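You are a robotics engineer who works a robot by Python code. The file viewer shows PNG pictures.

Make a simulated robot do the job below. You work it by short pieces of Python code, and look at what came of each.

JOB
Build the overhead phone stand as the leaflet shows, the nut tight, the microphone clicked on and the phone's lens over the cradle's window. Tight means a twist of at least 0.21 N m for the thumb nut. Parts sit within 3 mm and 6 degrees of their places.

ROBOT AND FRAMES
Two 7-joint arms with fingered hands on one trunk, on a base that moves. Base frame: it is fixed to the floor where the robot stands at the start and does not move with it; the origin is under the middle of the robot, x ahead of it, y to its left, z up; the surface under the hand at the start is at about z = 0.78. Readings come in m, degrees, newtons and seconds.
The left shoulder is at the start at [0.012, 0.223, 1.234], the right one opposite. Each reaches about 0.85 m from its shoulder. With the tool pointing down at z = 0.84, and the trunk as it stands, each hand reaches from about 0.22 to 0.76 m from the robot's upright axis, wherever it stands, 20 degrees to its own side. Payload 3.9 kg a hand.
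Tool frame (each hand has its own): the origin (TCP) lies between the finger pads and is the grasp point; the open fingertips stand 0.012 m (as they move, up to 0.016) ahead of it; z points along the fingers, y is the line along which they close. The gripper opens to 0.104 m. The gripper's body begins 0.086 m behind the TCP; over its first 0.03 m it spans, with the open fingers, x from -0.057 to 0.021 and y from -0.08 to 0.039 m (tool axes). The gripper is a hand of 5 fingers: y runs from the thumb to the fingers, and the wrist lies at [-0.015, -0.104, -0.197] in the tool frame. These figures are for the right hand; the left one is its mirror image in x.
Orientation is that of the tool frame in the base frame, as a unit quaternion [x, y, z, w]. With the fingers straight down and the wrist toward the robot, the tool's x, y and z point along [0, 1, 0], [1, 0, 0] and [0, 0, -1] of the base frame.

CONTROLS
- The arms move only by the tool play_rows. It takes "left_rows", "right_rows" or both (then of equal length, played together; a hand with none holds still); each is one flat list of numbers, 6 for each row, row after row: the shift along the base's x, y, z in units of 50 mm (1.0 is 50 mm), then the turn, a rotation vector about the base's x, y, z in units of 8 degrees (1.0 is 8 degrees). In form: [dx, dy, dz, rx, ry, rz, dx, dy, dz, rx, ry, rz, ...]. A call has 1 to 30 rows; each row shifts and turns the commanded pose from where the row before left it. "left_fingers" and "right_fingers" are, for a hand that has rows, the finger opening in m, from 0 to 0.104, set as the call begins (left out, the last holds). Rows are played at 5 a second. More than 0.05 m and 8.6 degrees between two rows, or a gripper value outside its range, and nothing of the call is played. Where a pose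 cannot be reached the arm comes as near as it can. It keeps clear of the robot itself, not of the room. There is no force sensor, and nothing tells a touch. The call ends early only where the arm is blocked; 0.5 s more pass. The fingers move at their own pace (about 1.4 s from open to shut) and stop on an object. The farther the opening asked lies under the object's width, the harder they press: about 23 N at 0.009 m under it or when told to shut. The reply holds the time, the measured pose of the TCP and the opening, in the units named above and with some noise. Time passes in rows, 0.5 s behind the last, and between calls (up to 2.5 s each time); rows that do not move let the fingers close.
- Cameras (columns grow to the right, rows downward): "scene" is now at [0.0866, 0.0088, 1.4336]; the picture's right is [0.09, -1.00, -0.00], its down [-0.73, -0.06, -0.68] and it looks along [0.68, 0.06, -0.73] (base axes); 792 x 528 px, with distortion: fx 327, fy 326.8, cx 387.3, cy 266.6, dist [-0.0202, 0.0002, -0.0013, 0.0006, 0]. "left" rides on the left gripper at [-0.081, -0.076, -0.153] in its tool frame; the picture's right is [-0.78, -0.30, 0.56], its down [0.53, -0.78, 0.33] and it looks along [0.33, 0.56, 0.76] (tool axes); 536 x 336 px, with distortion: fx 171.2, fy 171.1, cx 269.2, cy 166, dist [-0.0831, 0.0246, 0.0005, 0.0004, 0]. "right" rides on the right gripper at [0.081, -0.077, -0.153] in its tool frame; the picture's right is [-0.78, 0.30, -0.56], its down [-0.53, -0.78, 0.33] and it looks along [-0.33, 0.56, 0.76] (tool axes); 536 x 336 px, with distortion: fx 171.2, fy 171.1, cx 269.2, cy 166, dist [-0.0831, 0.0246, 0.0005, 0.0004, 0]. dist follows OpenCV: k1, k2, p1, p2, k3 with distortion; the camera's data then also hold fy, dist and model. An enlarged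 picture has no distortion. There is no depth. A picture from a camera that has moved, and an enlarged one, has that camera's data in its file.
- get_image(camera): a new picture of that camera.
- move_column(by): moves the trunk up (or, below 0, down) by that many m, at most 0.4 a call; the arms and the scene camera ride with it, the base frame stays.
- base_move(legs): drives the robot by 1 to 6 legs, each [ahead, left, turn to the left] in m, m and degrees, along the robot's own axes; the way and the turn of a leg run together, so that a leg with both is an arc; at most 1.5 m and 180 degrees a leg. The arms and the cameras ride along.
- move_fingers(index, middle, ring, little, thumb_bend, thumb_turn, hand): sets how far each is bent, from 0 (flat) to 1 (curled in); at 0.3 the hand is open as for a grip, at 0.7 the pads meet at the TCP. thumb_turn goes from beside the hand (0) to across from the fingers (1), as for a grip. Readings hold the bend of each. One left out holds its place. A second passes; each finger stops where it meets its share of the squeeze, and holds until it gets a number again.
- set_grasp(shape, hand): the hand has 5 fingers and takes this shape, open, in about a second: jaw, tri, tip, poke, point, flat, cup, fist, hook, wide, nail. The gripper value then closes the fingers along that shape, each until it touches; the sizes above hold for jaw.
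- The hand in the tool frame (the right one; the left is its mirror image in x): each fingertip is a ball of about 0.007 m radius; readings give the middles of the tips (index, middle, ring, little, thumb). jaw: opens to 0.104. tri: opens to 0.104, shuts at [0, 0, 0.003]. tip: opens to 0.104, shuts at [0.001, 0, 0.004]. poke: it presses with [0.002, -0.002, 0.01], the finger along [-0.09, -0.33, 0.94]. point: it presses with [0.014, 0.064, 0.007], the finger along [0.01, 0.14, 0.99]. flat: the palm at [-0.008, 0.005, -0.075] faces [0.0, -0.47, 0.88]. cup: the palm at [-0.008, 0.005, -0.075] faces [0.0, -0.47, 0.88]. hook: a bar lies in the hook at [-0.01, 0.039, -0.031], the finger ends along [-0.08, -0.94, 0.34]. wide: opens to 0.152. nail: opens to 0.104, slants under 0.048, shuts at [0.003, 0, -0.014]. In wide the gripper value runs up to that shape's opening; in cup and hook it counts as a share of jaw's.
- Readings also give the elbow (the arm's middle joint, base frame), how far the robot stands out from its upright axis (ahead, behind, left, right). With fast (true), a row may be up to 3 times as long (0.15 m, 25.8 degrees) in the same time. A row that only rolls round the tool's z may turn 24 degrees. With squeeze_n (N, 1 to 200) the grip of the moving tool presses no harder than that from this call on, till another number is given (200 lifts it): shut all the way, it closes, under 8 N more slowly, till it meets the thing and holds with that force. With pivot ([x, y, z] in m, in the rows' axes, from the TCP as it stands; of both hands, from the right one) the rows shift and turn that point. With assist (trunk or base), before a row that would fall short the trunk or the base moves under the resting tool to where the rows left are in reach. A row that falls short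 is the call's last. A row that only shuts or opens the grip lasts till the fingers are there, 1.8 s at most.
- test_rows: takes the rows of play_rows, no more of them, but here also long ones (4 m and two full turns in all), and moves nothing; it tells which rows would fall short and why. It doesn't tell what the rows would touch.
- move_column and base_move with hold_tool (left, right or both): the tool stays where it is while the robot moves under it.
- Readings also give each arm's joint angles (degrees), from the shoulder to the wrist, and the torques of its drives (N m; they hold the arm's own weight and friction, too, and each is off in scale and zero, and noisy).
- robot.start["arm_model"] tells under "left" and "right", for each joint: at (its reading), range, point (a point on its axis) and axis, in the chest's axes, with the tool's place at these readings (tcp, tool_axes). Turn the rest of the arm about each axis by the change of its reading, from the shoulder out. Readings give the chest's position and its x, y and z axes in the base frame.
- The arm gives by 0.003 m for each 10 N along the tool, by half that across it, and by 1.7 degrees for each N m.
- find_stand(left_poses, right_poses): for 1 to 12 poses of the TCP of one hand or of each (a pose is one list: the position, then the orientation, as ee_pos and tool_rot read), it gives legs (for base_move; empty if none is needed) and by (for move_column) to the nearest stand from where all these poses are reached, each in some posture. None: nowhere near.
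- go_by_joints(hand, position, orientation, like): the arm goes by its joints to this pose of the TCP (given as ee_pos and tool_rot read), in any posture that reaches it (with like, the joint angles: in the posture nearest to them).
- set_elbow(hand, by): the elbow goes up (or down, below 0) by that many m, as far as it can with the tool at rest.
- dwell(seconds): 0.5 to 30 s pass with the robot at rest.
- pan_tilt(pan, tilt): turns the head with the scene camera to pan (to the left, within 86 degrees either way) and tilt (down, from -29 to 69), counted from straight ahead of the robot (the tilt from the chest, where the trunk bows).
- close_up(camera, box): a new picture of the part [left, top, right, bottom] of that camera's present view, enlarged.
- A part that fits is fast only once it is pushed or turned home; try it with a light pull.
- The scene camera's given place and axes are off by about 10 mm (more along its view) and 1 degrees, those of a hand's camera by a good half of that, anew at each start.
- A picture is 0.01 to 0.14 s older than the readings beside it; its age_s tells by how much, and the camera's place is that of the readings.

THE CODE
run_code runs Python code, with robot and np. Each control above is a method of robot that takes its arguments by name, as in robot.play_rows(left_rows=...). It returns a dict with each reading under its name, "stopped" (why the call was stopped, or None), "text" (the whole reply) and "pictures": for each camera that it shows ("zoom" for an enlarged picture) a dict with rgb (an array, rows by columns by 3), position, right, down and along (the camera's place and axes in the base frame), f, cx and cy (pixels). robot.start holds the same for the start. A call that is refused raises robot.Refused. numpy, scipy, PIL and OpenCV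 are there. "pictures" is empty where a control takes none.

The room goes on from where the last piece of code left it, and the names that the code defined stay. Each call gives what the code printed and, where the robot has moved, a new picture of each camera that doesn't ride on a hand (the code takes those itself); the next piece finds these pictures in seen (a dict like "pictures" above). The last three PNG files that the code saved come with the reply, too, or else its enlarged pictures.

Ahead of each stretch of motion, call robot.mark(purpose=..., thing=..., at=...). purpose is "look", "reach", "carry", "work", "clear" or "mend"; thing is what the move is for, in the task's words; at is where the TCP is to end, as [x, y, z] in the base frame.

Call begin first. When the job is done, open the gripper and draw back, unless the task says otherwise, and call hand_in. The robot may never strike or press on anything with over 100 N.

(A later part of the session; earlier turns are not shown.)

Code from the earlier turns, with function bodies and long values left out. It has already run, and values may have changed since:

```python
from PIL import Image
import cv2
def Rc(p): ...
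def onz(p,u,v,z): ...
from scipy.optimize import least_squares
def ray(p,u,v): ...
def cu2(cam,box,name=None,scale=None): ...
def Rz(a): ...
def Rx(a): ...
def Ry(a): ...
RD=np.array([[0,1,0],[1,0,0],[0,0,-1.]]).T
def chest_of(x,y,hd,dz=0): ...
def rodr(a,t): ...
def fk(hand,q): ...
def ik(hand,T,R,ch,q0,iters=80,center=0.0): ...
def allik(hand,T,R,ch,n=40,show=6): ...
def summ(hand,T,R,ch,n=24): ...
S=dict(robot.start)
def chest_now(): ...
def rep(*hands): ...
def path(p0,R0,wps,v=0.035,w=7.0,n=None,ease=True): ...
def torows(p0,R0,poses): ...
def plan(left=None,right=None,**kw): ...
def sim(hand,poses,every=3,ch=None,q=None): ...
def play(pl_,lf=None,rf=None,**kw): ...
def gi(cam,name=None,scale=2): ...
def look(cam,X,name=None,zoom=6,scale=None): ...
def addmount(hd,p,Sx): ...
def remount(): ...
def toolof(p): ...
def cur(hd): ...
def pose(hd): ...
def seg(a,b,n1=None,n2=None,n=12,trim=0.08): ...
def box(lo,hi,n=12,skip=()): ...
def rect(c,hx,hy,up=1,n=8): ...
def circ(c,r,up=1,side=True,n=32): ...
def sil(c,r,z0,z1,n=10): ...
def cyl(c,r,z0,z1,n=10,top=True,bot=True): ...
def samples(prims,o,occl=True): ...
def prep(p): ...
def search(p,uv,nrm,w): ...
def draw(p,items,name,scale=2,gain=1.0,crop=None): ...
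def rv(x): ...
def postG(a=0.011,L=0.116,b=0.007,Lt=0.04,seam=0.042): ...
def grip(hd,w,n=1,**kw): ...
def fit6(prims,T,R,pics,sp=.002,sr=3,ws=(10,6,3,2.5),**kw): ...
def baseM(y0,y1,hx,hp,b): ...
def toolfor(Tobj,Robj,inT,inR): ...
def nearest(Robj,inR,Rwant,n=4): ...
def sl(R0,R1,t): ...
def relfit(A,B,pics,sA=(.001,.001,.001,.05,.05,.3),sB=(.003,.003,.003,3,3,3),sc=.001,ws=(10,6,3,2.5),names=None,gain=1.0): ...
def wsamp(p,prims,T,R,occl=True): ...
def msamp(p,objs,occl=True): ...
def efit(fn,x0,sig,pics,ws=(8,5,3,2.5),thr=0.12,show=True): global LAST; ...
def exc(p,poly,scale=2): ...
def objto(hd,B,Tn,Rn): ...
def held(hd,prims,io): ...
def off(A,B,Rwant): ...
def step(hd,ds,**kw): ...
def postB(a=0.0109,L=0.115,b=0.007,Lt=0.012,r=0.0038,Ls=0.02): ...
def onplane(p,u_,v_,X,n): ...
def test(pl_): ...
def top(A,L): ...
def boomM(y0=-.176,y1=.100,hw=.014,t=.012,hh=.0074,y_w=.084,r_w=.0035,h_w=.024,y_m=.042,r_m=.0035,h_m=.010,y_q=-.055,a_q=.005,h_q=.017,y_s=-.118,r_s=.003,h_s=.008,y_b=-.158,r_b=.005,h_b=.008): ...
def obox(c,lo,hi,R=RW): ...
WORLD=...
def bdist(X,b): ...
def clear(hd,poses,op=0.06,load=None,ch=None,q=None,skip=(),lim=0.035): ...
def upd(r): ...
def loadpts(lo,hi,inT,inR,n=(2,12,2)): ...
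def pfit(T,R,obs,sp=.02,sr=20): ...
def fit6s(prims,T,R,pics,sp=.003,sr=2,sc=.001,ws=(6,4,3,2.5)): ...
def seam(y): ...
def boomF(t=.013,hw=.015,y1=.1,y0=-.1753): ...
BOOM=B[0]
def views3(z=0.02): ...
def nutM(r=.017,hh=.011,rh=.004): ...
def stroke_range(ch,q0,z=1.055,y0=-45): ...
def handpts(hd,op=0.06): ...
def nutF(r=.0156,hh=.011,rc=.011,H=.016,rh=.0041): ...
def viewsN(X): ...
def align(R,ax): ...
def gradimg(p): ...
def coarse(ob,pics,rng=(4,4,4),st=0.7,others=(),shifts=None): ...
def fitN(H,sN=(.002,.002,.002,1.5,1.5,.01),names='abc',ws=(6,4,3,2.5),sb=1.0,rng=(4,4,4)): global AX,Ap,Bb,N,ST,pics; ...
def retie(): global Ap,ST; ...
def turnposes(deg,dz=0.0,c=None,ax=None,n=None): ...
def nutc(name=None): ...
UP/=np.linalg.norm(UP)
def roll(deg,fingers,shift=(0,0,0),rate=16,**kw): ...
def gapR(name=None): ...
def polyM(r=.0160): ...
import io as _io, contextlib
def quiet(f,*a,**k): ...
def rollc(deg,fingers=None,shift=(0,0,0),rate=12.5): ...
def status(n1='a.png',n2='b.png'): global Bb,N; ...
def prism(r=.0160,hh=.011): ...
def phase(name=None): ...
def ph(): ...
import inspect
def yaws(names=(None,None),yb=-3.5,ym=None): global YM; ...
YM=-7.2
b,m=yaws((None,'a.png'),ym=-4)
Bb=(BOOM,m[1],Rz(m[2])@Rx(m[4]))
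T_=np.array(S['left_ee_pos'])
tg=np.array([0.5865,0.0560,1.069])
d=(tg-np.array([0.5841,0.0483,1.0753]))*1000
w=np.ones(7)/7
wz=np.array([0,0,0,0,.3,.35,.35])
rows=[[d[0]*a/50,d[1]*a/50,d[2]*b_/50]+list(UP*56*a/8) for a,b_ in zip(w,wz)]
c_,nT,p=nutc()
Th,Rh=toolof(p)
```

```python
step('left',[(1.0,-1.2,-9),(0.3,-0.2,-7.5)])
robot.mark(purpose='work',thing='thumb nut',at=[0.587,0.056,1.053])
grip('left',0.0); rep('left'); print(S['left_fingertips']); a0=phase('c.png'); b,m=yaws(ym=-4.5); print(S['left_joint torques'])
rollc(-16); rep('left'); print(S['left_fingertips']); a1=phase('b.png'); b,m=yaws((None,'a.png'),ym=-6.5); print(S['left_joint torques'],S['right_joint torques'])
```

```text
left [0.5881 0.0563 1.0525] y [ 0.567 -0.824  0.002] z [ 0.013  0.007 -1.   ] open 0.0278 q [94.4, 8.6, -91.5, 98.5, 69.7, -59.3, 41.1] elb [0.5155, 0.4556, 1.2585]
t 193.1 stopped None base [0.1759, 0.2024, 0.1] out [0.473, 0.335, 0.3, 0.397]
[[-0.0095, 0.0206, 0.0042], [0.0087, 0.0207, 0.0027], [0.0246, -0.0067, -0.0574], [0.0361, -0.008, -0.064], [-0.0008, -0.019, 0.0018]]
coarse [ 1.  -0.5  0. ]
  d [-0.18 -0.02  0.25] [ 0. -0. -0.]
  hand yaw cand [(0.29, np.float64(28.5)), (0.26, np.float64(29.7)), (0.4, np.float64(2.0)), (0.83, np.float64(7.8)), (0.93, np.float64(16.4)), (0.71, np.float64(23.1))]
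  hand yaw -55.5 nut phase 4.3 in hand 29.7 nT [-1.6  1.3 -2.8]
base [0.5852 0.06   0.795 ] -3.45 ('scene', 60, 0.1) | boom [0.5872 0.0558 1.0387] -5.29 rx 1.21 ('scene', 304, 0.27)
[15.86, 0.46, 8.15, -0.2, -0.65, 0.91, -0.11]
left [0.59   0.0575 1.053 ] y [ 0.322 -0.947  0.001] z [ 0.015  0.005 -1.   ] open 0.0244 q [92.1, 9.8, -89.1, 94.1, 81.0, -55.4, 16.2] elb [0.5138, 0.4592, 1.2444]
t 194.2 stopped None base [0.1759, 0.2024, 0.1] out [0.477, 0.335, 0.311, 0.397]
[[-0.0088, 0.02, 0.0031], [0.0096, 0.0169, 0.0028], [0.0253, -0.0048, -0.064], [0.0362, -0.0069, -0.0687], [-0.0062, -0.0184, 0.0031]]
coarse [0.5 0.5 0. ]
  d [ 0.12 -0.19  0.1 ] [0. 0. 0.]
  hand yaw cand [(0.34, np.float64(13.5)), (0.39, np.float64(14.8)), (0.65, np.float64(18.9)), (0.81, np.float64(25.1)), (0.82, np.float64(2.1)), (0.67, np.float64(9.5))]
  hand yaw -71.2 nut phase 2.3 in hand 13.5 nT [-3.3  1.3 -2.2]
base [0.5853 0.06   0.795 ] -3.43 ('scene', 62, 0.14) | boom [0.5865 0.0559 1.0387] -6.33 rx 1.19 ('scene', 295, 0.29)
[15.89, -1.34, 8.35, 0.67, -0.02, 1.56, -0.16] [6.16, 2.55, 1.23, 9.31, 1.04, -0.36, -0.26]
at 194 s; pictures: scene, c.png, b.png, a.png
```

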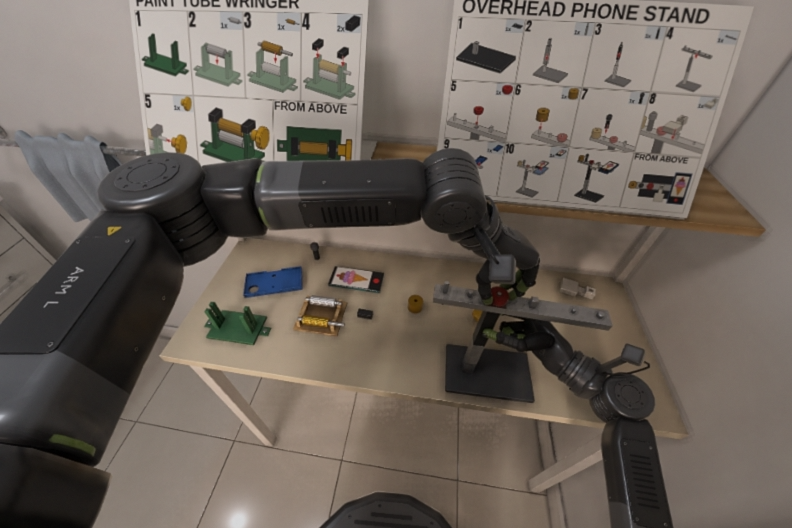

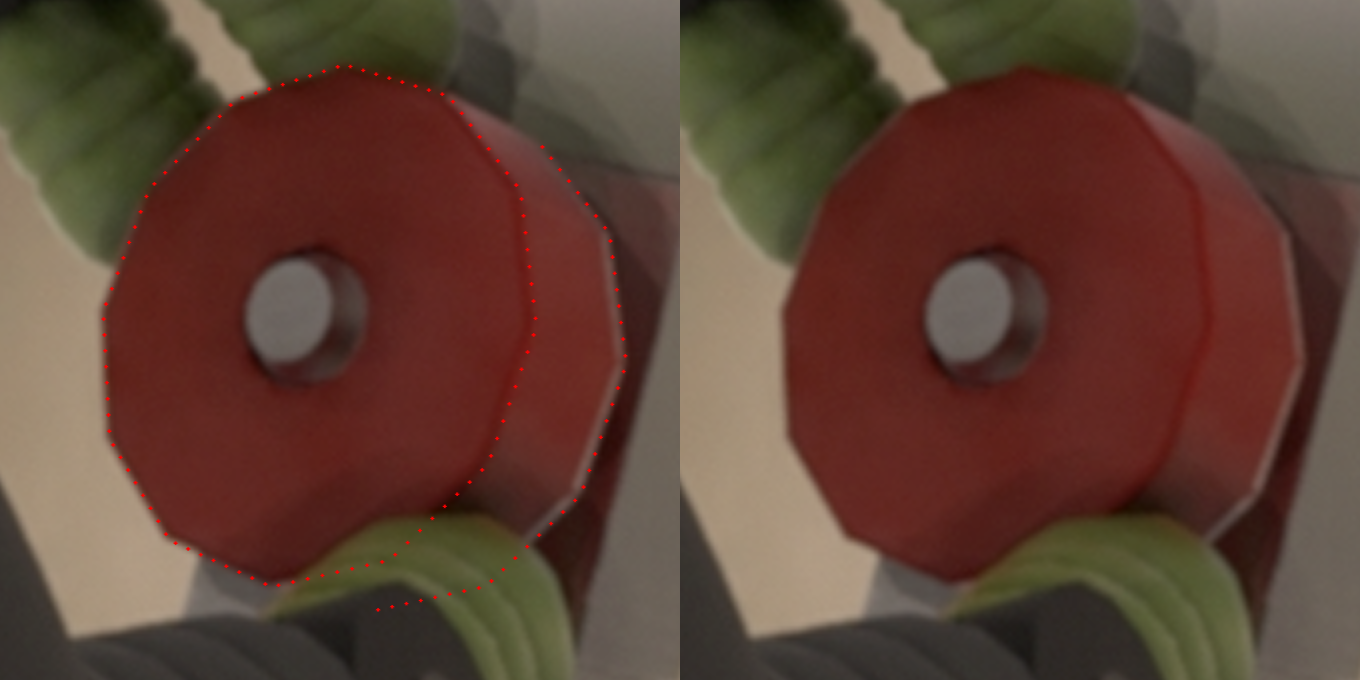

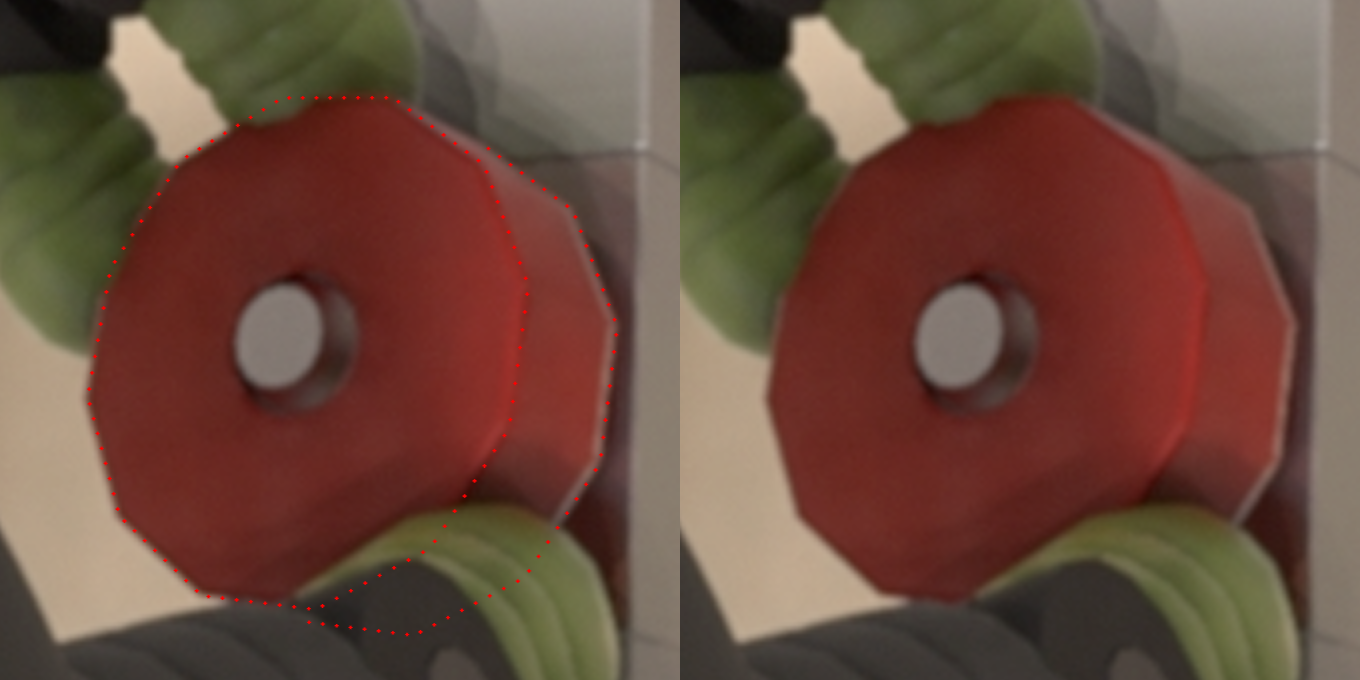

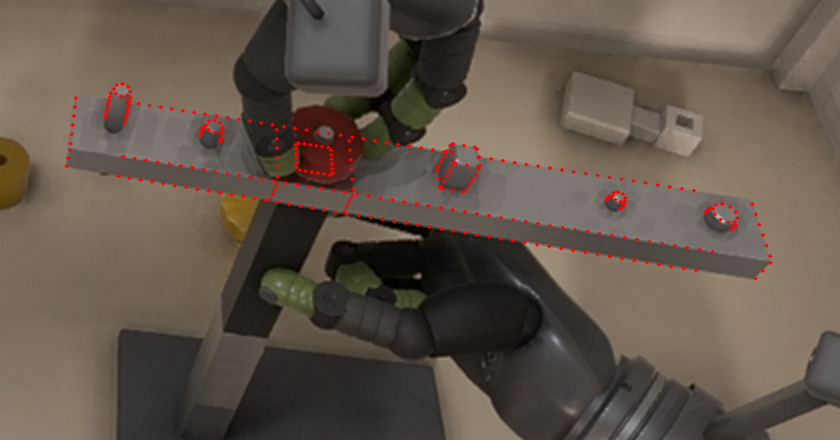

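```python
TL=[]
def logT(tag):
    b_=_io.StringIO()
    with contextlib.redirect_stdout(b_):
        a,y=phase('b.png'); c_,nT,p=nutc(); b,m=yaws(ym=YM)
    pl=gi('left'); pr=gi('right')
    e=dict(tag=tag,ph=a,yaw=y,nT=nT,base=b,boom=m,pl=pl,pr=pr,S=dict(S)); TL.append(e)
    print(tag,'t',S.get('time'),'hand %.2f nut %.1f boom %.2f base %.2f rel %.1f'%(y,a%30,m[2],b[2],(a-m[2])%30),'nT',(nT*1000).round(1),'boomxy',m[1][:2].round(4))
    print('  Ltips',(np.array(S['left_fingertips'])[[0,1,4]]*1000).round(1).tolist(),S['left_bend']); print('  Rtips',(np.array(S['right_fingertips'])[[0,1,4]]*1000).round(1).tolist(),S['right_bend'])
    print('  L',S['left_joint torques'],'R',S['right_joint torques'],S['left_ee_pos'],S['left_tool_rot'],S['right_ee_pos'],S['right_tool_rot'])
logT('a'); rollc(-8); logT('b')
```

```text
a t None hand -71.19 nut 2.3 boom -6.35 base -3.43 rel 8.7 nT [-3.4  1.2 -2.3] boomxy [0.5865 0.056 ]
  Ltips [[-8.8, 20.0, 3.1], [9.6, 16.9, 2.8], [-6.2, -18.4, 3.1]] [0.6, 0.63, 1.0, 1.0, 0.61, 0.99]
  Rtips [[8.1, 11.2, 3.5], [-8.4, 11.2, 4.3], [-1.1, -19.4, 2.8]] [0.67, 0.66, 1.0, 1.0, 0.62, 1.0]
  L [15.89, -1.34, 8.35, 0.67, -0.02, 1.56, -0.16] R [6.16, 2.55, 1.23, 9.31, 1.04, -0.36, -0.26] [0.5882, 0.0588, 1.0524] [0.986, 0.164, 0.007, -0.002] [0.592, 0.0508, 0.9653] [0.516, 0.483, 0.516, -0.484]
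b t None hand -79.03 nut 3.4 boom -6.08 base -3.46 rel 9.5 nT [-4.7  1.7 -1.6] boomxy [0.5857 0.0557]
  Ltips [[-8.5, 21.2, 4.4], [9.2, 16.4, 3.2], [0.9, -17.9, 2.0]] [0.59, 0.63, 1.0, 1.0, 0.62, 1.0]
  Rtips [[8.1, 10.6, 3.8], [-8.4, 11.2, 4.3], [-1.1, -19.4, 2.8]] [0.67, 0.66, 1.0, 1.0, 0.62, 1.0]
  L [15.49, -3.29, 9.09, 2.03, 0.89, 1.55, -0.17] R [6.19, 3.52, 1.27, 9.36, 0.93, -0.1, -0.3] [0.5898, 0.0574, 1.0524] [0.995, 0.096, 0.009, 0.001] [0.5919, 0.0507, 0.9654] [0.515, 0.483, 0.516, -0.484]
at 195 s; pictures: scene, b.png
```

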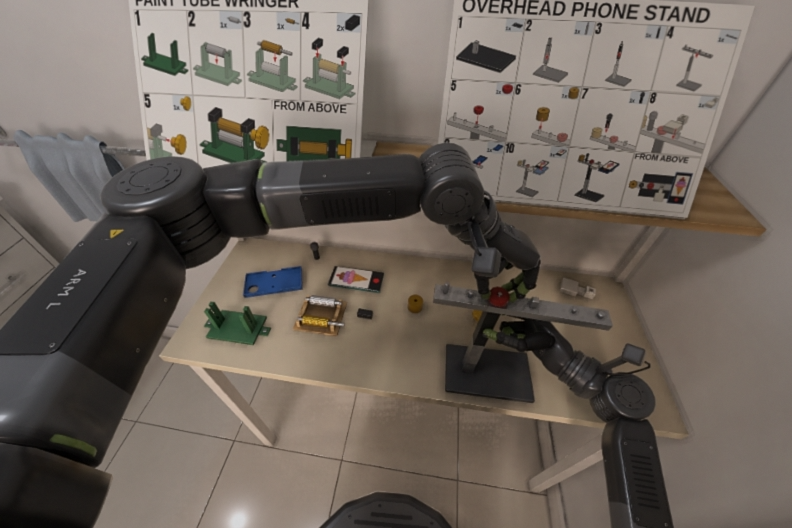

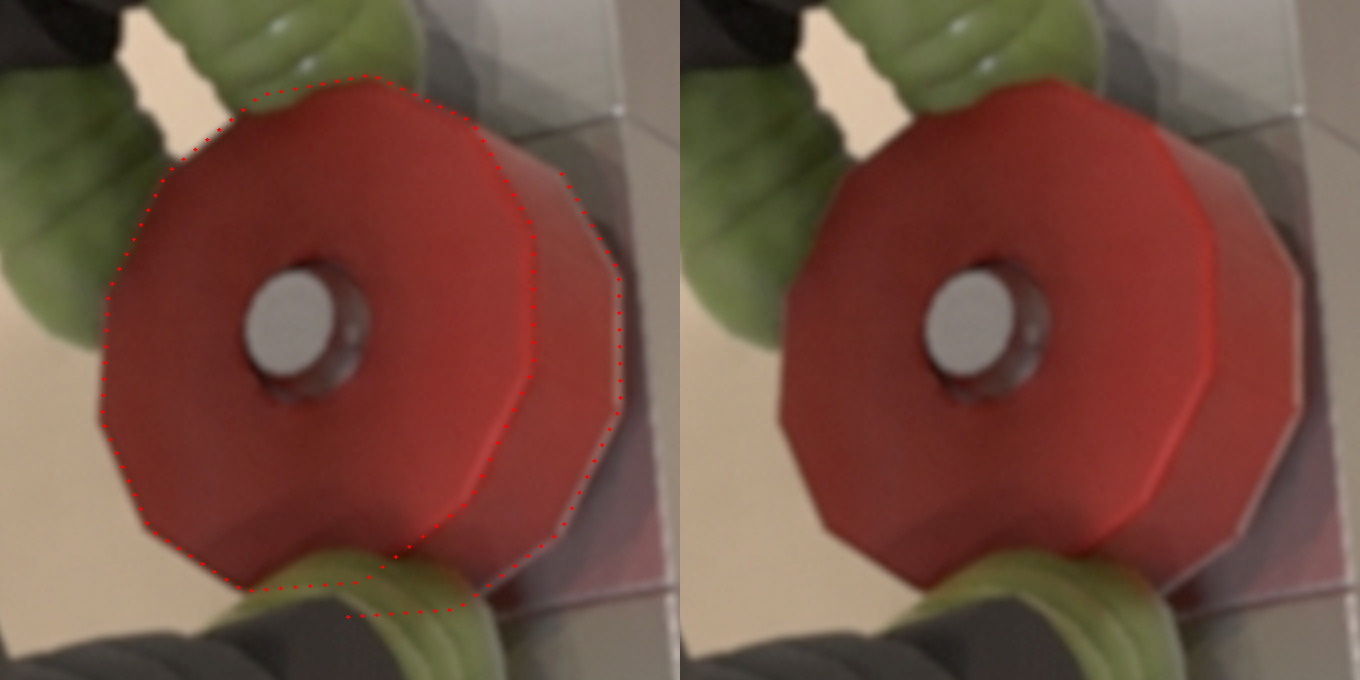

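```python
grip('left',0.043); logT('open')
am=robot.start['arm_model']['left']; print(am)
```

```text
open t None hand -79.47 nut 3.1 boom -5.34 base -3.46 rel 8.4 nT [-1.4 -0.5 -2.6] boomxy [0.5865 0.0563]
  Ltips [[-9.2, 29.0, 3.7], [8.4, 27.8, 3.4], [-0.3, -29.9, 3.4]] [0.53, 0.54, 0.96, 0.98, 0.53, 1.0]
  Rtips [[8.0, 12.6, 4.3], [-8.4, 11.2, 4.3], [-1.1, -19.4, 2.8]] [0.67, 0.66, 1.0, 1.0, 0.62, 1.0]
  L [17.05, 0.02, 8.21, 0.08, -0.01, 0.83, -0.03] R [6.45, 3.11, 1.47, 9.76, 1.13, -0.22, -0.25] [0.5876, 0.0567, 1.0527] [0.996, 0.093, 0.008, 0.001] [0.5921, 0.0509, 0.9653] [0.515, 0.483, 0.517, -0.484]
{'at': [44.71, 34.63, -26.63, 110.9, 34.59, -99.25, 33.72], 'range': [[-66.0, 170.0], [-23.0, 147.0], [-147.0, 147.0], [2.0, 144.0], [-164.0, 164.0], [-115.0, 115.0], [-172.0, 172.0]], 'point': [[0.0381, 0.1529, 0.0007], [0.0381, 0.2224, 0.0007], [0.0951, 0.2783, -0.0566], [0.2443, 0.4013, -0.1815], [0.3145, 0.3563, -0.1284], [0.4283, 0.2437, 0.0006], [0.4618, 0.2437, -0.043]], 'axis': [[0.0, -1.0, -0.0005], [0.7096, -0.0004, 0.7046], [-0.5798, -0.5686, 0.5836], [0.0398, -0.7352, -0.6767], [-0.5534, 0.5477, -0.6275], [-0.4396, -0.832, -0.3385], [-0.6093, -0.0007, 0.793]], 'slides': [False, False, False, False, False, False, False], 'tcp': [0.5346, 0.2288, -0.1957], 'tool_axes': [[-0.0008, 1.0, 0.0003], [1.0, 0.0008, 0.0094], [0.0094, 0.0003, -1.0]]}
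(hand, q)
at 197 s; pictures: scene, b.png
```

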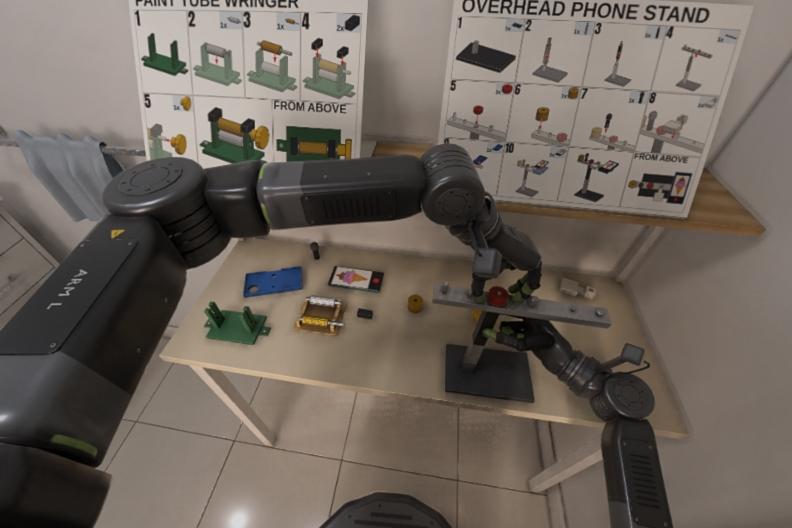

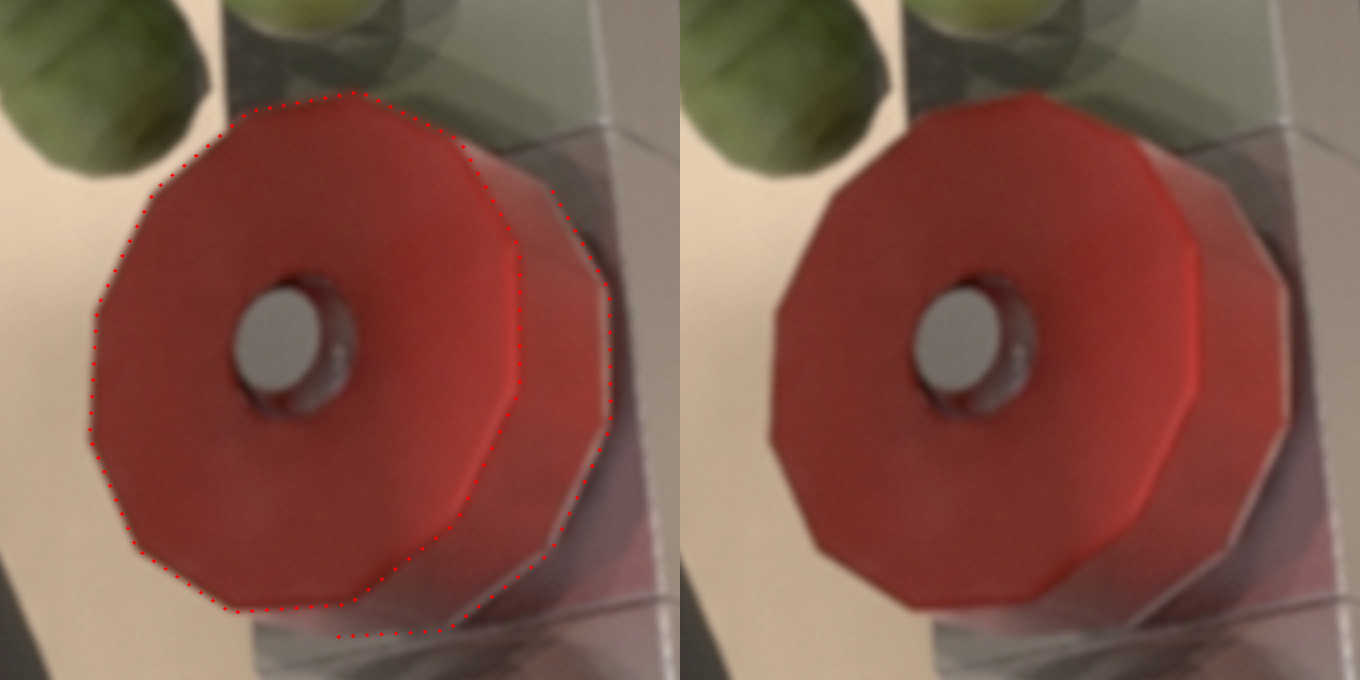

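```python
print([k for k in S.keys()])
def jac(hd,q,pt=None):
    t,Rt,pts,axs=fk(hd,q); t=t if pt is None else t+Rt@pt
    return np.array([np.r_[np.cross(a,t-p),a] for p,a in zip(pts,axs)]),Rt   # tau = J @ [F,M] (chest axes)
kq=[k for k in S if 'left_joint' in k and 'torq' not in k][0]
q=np.array(TL[-1]['S'][kq]); J,Rt=jac('left',q,np.array([-.003,0,.003])); np.set_printoptions(precision=3,suppress=True); print(J)
dt=np.array(TL[-2]['S']['left_joint torques'])-np.array(TL[-1]['S']['left_joint torques']); print(dt, np.array(TL[-2]['S'][kq])-q)
sg=np.array([.4,.4,.3,.3,.1,.1,.04]); 
A_=np.vstack([J/sg[:,None],np.diag([1/20,1/20,1/20,1/.1,1/.1,1/2])]); b_=np.r_[dt/sg,np.zeros(6)]
x=np.linalg.lstsq(A_,b_,rcond=None)[0]; print('wrench',x,'sd',np.sqrt(np.diag(np.linalg.inv(A_.T@A_))),'res',J@x-dt)
# image rotation
def imrot(p0,p1,mask=None):
    g0=cv2.cvtColor(p0['rgb'],cv2.COLOR_RGB2GRAY); g1=cv2.cvtColor(p1['rgb'],cv2.COLOR_RGB2GRAY)
    f0=cv2.goodFeaturesToTrack(g0,300,.01,5,mask=mask); f1,st,er=cv2.calcOpticalFlowPyrLK(g0,g1,f0,None,winSize=(17,17),maxLevel=2); ok=st[:,0]==1
    a=np.array([ray(p0,*u) for u in f0[ok,0]]); b=np.array([ray(p0,*u) for u in f1[ok,0]])
    if a.ndim==3: a=a[:,1];b=b[:,1]
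    a/=np.linalg.norm(a,axis=1)[:,None]; b/=np.linalg.norm(b,axis=1)[:,None]
    s_=least_squares(lambda w:((rv(w)@b.T).T-a).ravel()*171,np.zeros(3),loss='cauchy',f_scale=.2); return s_.x,len(a),np.median(abs(s_.fun))
mk=np.zeros((336,536),np.uint8); mk[:110,:230]=255; mk[:,400:]=255; mk[:60,:]=255
print('left',imrot(TL[-1]['pl'],TL[-2]['pl'],mk))
mk=np.zeros((336,536),np.uint8); mk[225:,:230]=255
print('right',imrot(TL[-1]['pr'],TL[-2]['pr'],mk),imrot(TL[-1]['pr'],TL[-3]['pr'],mk))
Image.fromarray(np.vstack([TL[-2]['pl']['rgb'],TL[-1]['pl']['rgb']])).save('a.png')
```

```text
['stopped', 'text', 'time_s', 'left_ee_pos', 'left_tool_rot', 'left_opening', 'left_shape', 'left_bend', 'left_fingertips', 'left_joint angles', 'left_joint torques', 'left_elbow', 'right_ee_pos', 'right_tool_rot', 'right_opening', 'right_shape', 'right_bend', 'right_fingertips', 'right_joint angles', 'right_joint torques', 'right_elbow', 'trunk travel left (down, up)', 'robot x, y, heading', 'stands out', 'chest position', 'chest axes', 'head pan, tilt', 'pictures', 'arm_model', "left joints allow a turn about the tool's z of", "right joints allow a turn about the tool's z of"]
[[ 0.181 -0.     0.396  0.    -1.    -0.   ]
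 [ 0.368  0.392  0.008 -0.021 -0.001  1.   ]
 [ 0.022 -0.186  0.428 -0.986 -0.165 -0.021]
 [-0.396 -0.064 -0.008  0.026 -0.034 -0.999]
 [-0.202 -0.029  0.008 -0.142  0.989 -0.037]
 [ 0.023 -0.198  0.106 -0.988 -0.144 -0.056]
 [-0.034 -0.021  0.01  -0.131  0.592  0.795]]
[-1.56 -3.31  0.88  1.95  0.9   0.72 -0.14] [ 0.1  0.2 -0.1  0.  -0.2  0.   0.3]
wrench [-3.501 -4.245 -0.577 -0.021  0.038 -0.456] sd [0.537 0.695 0.679 0.094 0.092 0.076] res [ 0.662 -0.102 -0.389  0.167 -0.019  0.021  0.005]
left (array([ 0.145, -0.217,  0.7  ]), 219, np.float64(0.060748838433643204))
right (array([ 0.021, -0.038, -0.004]), 101, np.float64(0.0323258474058859)) (array([-0.039, -0.005, -0.081]), 95, np.float64(0.14672723262019272))
at 197 s; pictures: a.png
```

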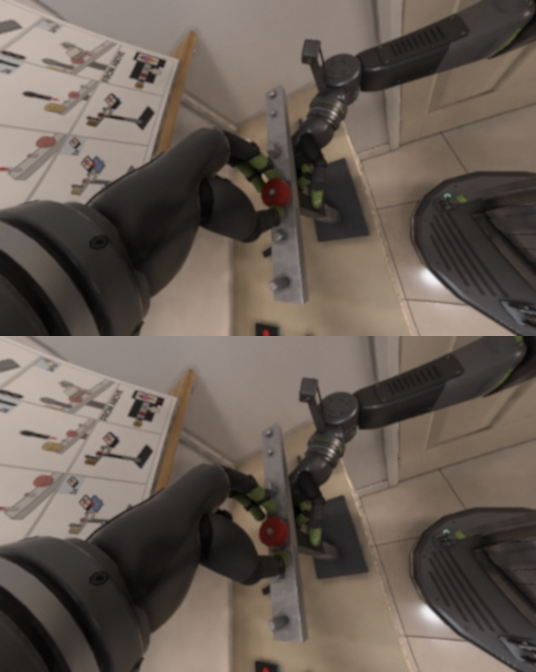

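```python
np.set_printoptions(precision=4,suppress=True)
pw=look('scene',np.array([0.7535,0.173,0.795]),'a.png',zoom=6)
pw2=look('scene',np.array([0.76,0.2,0.79]),'b.png',zoom=2.5)
```

```text
at 197 s; pictures: a.png, b.png
```

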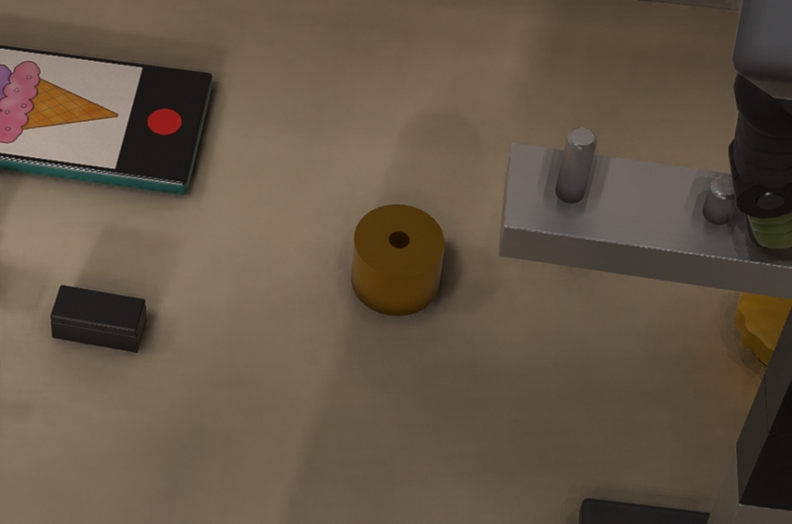

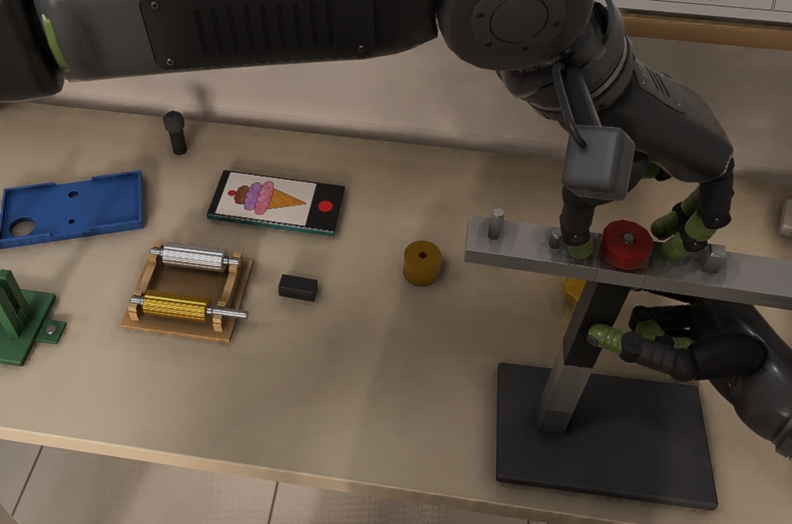

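```python
wm=lambda r,hh,rh=.0043: cyl([0,0],r,-hh,0,n=14)+circ([0,0,0],rh,1,side=False,n=20)
x=efit(lambda x,p:(wm(x[2],x[3],x[4]),np.array([x[0],x[1],0.781+x[3]]),np.eye(3)),[0.7535,0.173,.019,.028,.0043],[.004,.004,.002,.003,.001],[pw],ws=(16,10,6,3)); print(x)
WD=x[2:]; WM=wm(*WD); Wt=np.array([x[0],x[1],0.781+x[3]]); draw(pw,[(WM,Wt,np.eye(3))],'a.png',scale=2,gain=1.4,crop=(300,160,500,360))
print('block',onz(pw,100,310,0.795),'dark',onz(pw,680,515,0.79))
def setboom(T,R):
    global Bb
    Bb=(BOOM,np.array(T),R)
    for k in ('boom','sq','pinW','pinM'): WORLD[k]=(Bb[1],R,WORLD[k][2],WORLD[k][3])
    WORLD['stud']=(Bb[1],R,np.array([-.016,-.016,0]),np.array([.016,.016,.017]))
m=TL[-1]['boom']; setboom(m[1],Rz(m[2])@Rx(m[4])@Ry(-0.7))
WORLD['block']=obox(onz(pw,100,310,0.795)*[1,1,0],[-.012,-.02,.78],[.012,.02,.797])
T0,R0=pose('left'); print(T0)
for yw in (-40,-50,-60):
    Rg=Rz(yw)@RD; Tg=Wt+[0,0,-0.008]
    wps=[(T0+[0,0.003,0.032],R0),(np.array([0.60,0.15,1.10]),Rz(-72)@RD),(np.array([0.615,0.235,1.04]),Rz(-62)@RD),(np.array([0.64,0.245,0.90]),Rg),(Tg+[-0.04,0.025,0.05],Rg),(Tg+[0,0,0.03],Rg),(Tg,Rg)]
    P_=path(T0,R0,wps); clear('left',P_[2:],op=0.06)
```

```text
fit [('scene', 89, 0.12)] sd [0.0003 0.0001 0.0001 0.0004 0.0002]
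[0.7541 0.1733 0.0189 0.0278 0.0043]
block [0.7184 0.2957 0.795 ] dark [0.6439 0.0624 0.79  ]
[0.5887 0.0551 1.0528]
left 16 rows; end q [ 68.   9. -98.  56.  66. -33.  18.] elbow [0.49 0.46 1.11] ikerr 0.0001 | {'stud/tip': (0.028, 0), 'pinW/thumbtip': (0.022, 0), 'pinW/tip': (0.02, 2), 'pinW/dip': (0.027, 3), 'boom/tip': (0.026, 3), 'boom/dip': (0.033, 4), 'boom/pip': (0.035, 5), 'boom/cam': (0.009, 12), 'pinW/cam': (0.028, 12), 'table/tip': (0.006, 15), 'table/dip': (0.02, 15), 'table/thumbtip': (0.007, 15)}
left 16 rows; end q [ 68.   9. -95.  52.  81. -33.  -6.] elbow [0.49 0.45 1.11] ikerr 0.0001 | {'stud/tip': (0.028, 0), 'pinW/thumbtip': (0.022, 0), 'pinW/tip': (0.02, 2), 'pinW/dip': (0.027, 3), 'boom/tip': (0.026, 3), 'boom/dip': (0.033, 4), 'boom/pip': (0.034, 5), 'boom/cam': (0.024, 12), 'shelf/wrist': (0.029, 13), 'table/tip': (0.006, 15), 'table/dip': (0.02, 15), 'table/thumbtip': (0.007, 15)}
left 16 rows; end q [ 66.   7. -90.  45.  93. -37. -31.] elbow [0.49 0.44 1.1 ] ikerr 0.0002 | {'stud/tip': (0.028, 0), 'pinW/thumbtip': (0.022, 0), 'pinW/tip': (0.02, 2), 'pinW/dip': (0.027, 3), 'boom/tip': (0.026, 3), 'boom/dip': (0.033, 4), 'boom/pip': (0.033, 5), 'shelf/wrist': (0.02, 13), 'table/tip': (0.006, 15), 'table/dip': (0.02, 15), 'table/thumbtip': (0.007, 15)}
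at 197 s; pictures: a.png
```

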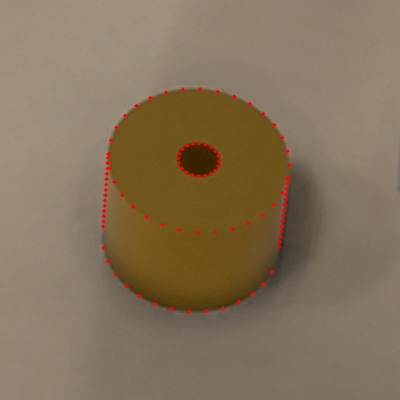

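```python
Rg=Rz(-52)@RD; Tg=Wt+[0,0,-0.008]+Rg[:,1]*0.001
robot.mark(purpose='clear',thing='thumb nut',at=list(T0+[0,0.002,0.03]))
step('left',[(0,0,12),(0,2,18)])
T0,R0=pose('left')
wps=[(np.array([0.60,0.15,1.10]),Rz(-72)@RD),(np.array([0.615,0.24,1.04]),Rz(-62)@RD),(np.array([0.65,0.265,0.885]),Rg),(Tg+[-0.02,0.035,0.038],Rg),(Tg+[0,0,0.028],Rg)]
pl_=plan(left=wps); clear('left',pl_['left'],op=0.06)
if test(pl_):
    robot.mark(purpose='reach',thing='weight',at=list(Tg)); play(pl_,lf=0.06); rep('left','right')
    p1=look('left',Wt,'a.png',zoom=3); p2=look('scene',Wt,'b.png',zoom=4)
```

```text
left 17 rows; end q [ 70.  10. -94.  55.  82. -36.  -7.] elbow [0.49 0.46 1.12] ikerr 0.0001 | {'stud/tip': (0.021, 0), 'pinW/thumbtip': (0.023, 1), 'pinM/thumbtip': (0.029, 0), 'pinW/tip': (0.021, 3), 'boom/tip': (0.028, 4), 'pinW/dip': (0.027, 4), 'boom/dip': (0.034, 5), 'shelf/wrist': (0.03, 16), 'table/tip': (0.034, 16), 'boom/cam': (0.034, 16)}
in reach
left [0.7548 0.1734 0.8322] y [ 0.616 -0.788 -0.001] z [-0.002  0.    -1.   ] open 0.058 q [70.5, 11.3, -93.5, 57.4, 80.6, -36.6, -5.5] elb [0.4949, 0.47, 1.122]
right [0.5917 0.052  0.965 ] y [ 0.998 -0.061 -0.   ] z [0.061 0.998 0.003] open 0.0124 q [-5.5, 12.9, 10.4, 104.8, 96.9, -56.8, 12.9] elb [0.1745, -0.0998, 0.9164]
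t 201.2 stopped None base [0.1759, 0.2024, 0.1] out [0.64, 0.337, 0.337, 0.397]
at 201 s; pictures: scene, a.png, b.png
```

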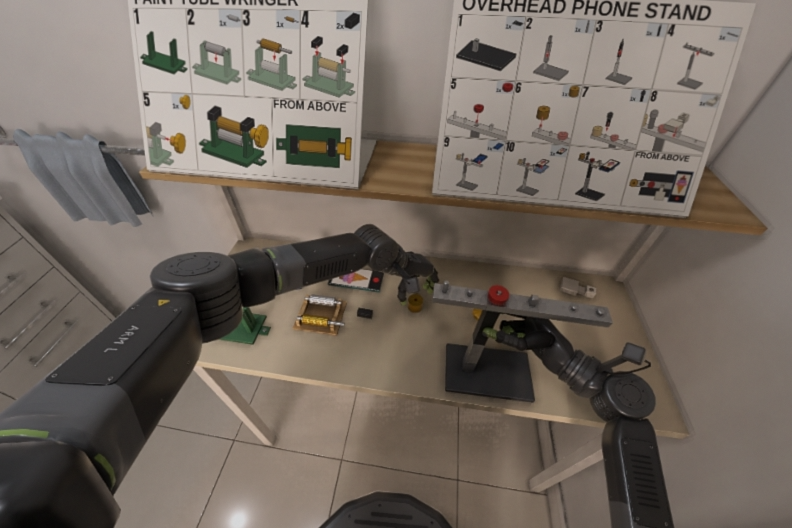

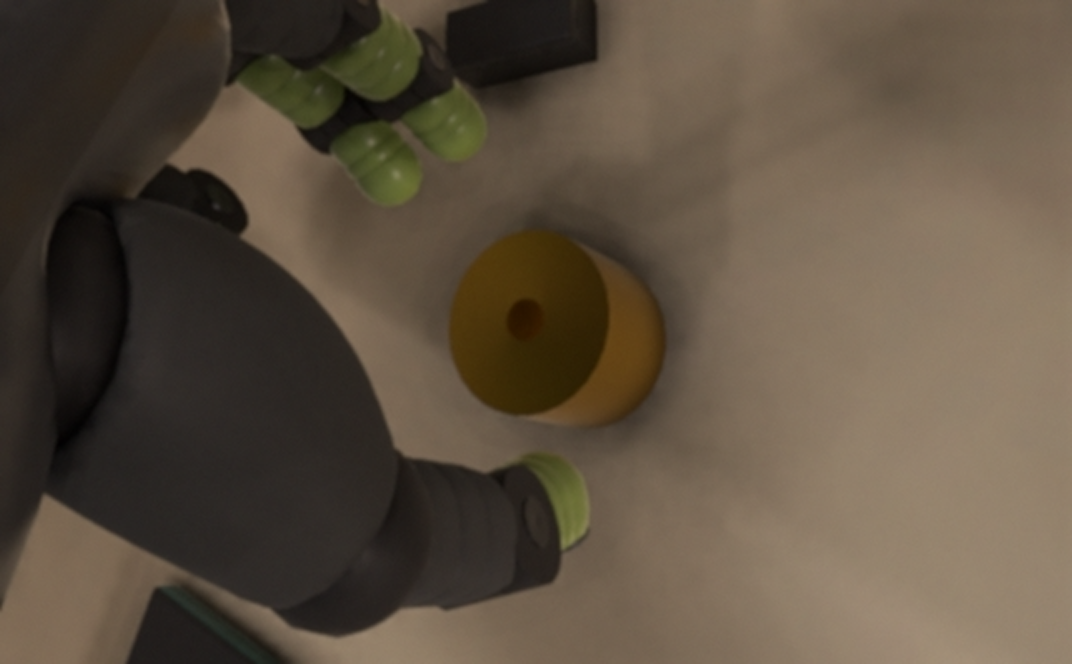

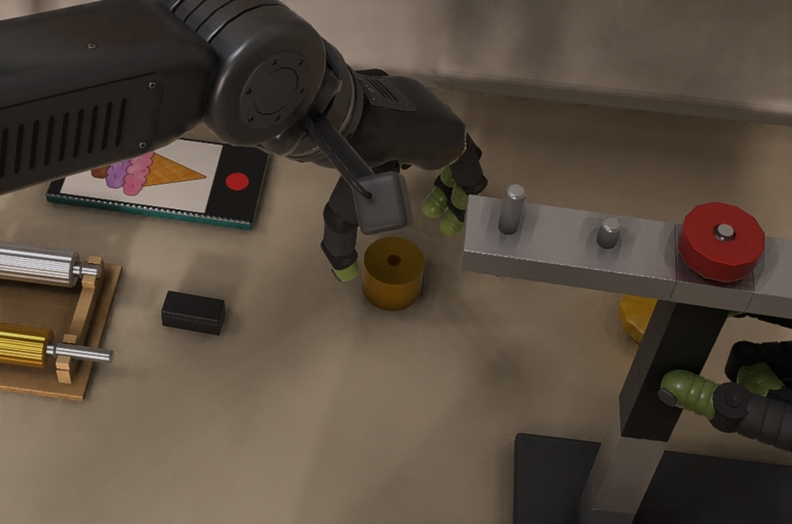

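```python
ob=coarse((WM,Wt,np.eye(3)),[p1],(6,6,0),st=.7)
x=efit(lambda x,p:(wm(x[3],x[4]),ob[1]+x[:3],np.eye(3)),[0,0,0,WD[0],WD[1]],[.003,.003,.002,.0002,.0004],[p1],ws=(8,5,3,2.5)); print(x)
Wl=ob[1]+x[:3]; Th,Rh=toolof(p1); print(Wl,Rh.T@(Wl-Th)*1000)
draw(p1,[(wm(x[3],x[4]),Wl,np.eye(3))],'a.png')
_=cu2('scene',[560,70,710,170],'b.png',2); _=cu2('scene',[430,70,580,170],'c.png',2)
```

```text
coarse [1.7 0.3 0. ]
fit [('left', 92, 0.25)] sd [0.0008 0.0001 0.0013 0.0001 0.0004]
[-0.0005 -0.0002  0.0003  0.0189  0.0279]
[0.7554 0.1734 0.8092] [ 0.4608  0.4274 22.9761]
at 201 s; pictures: a.png, b.png, c.png
```

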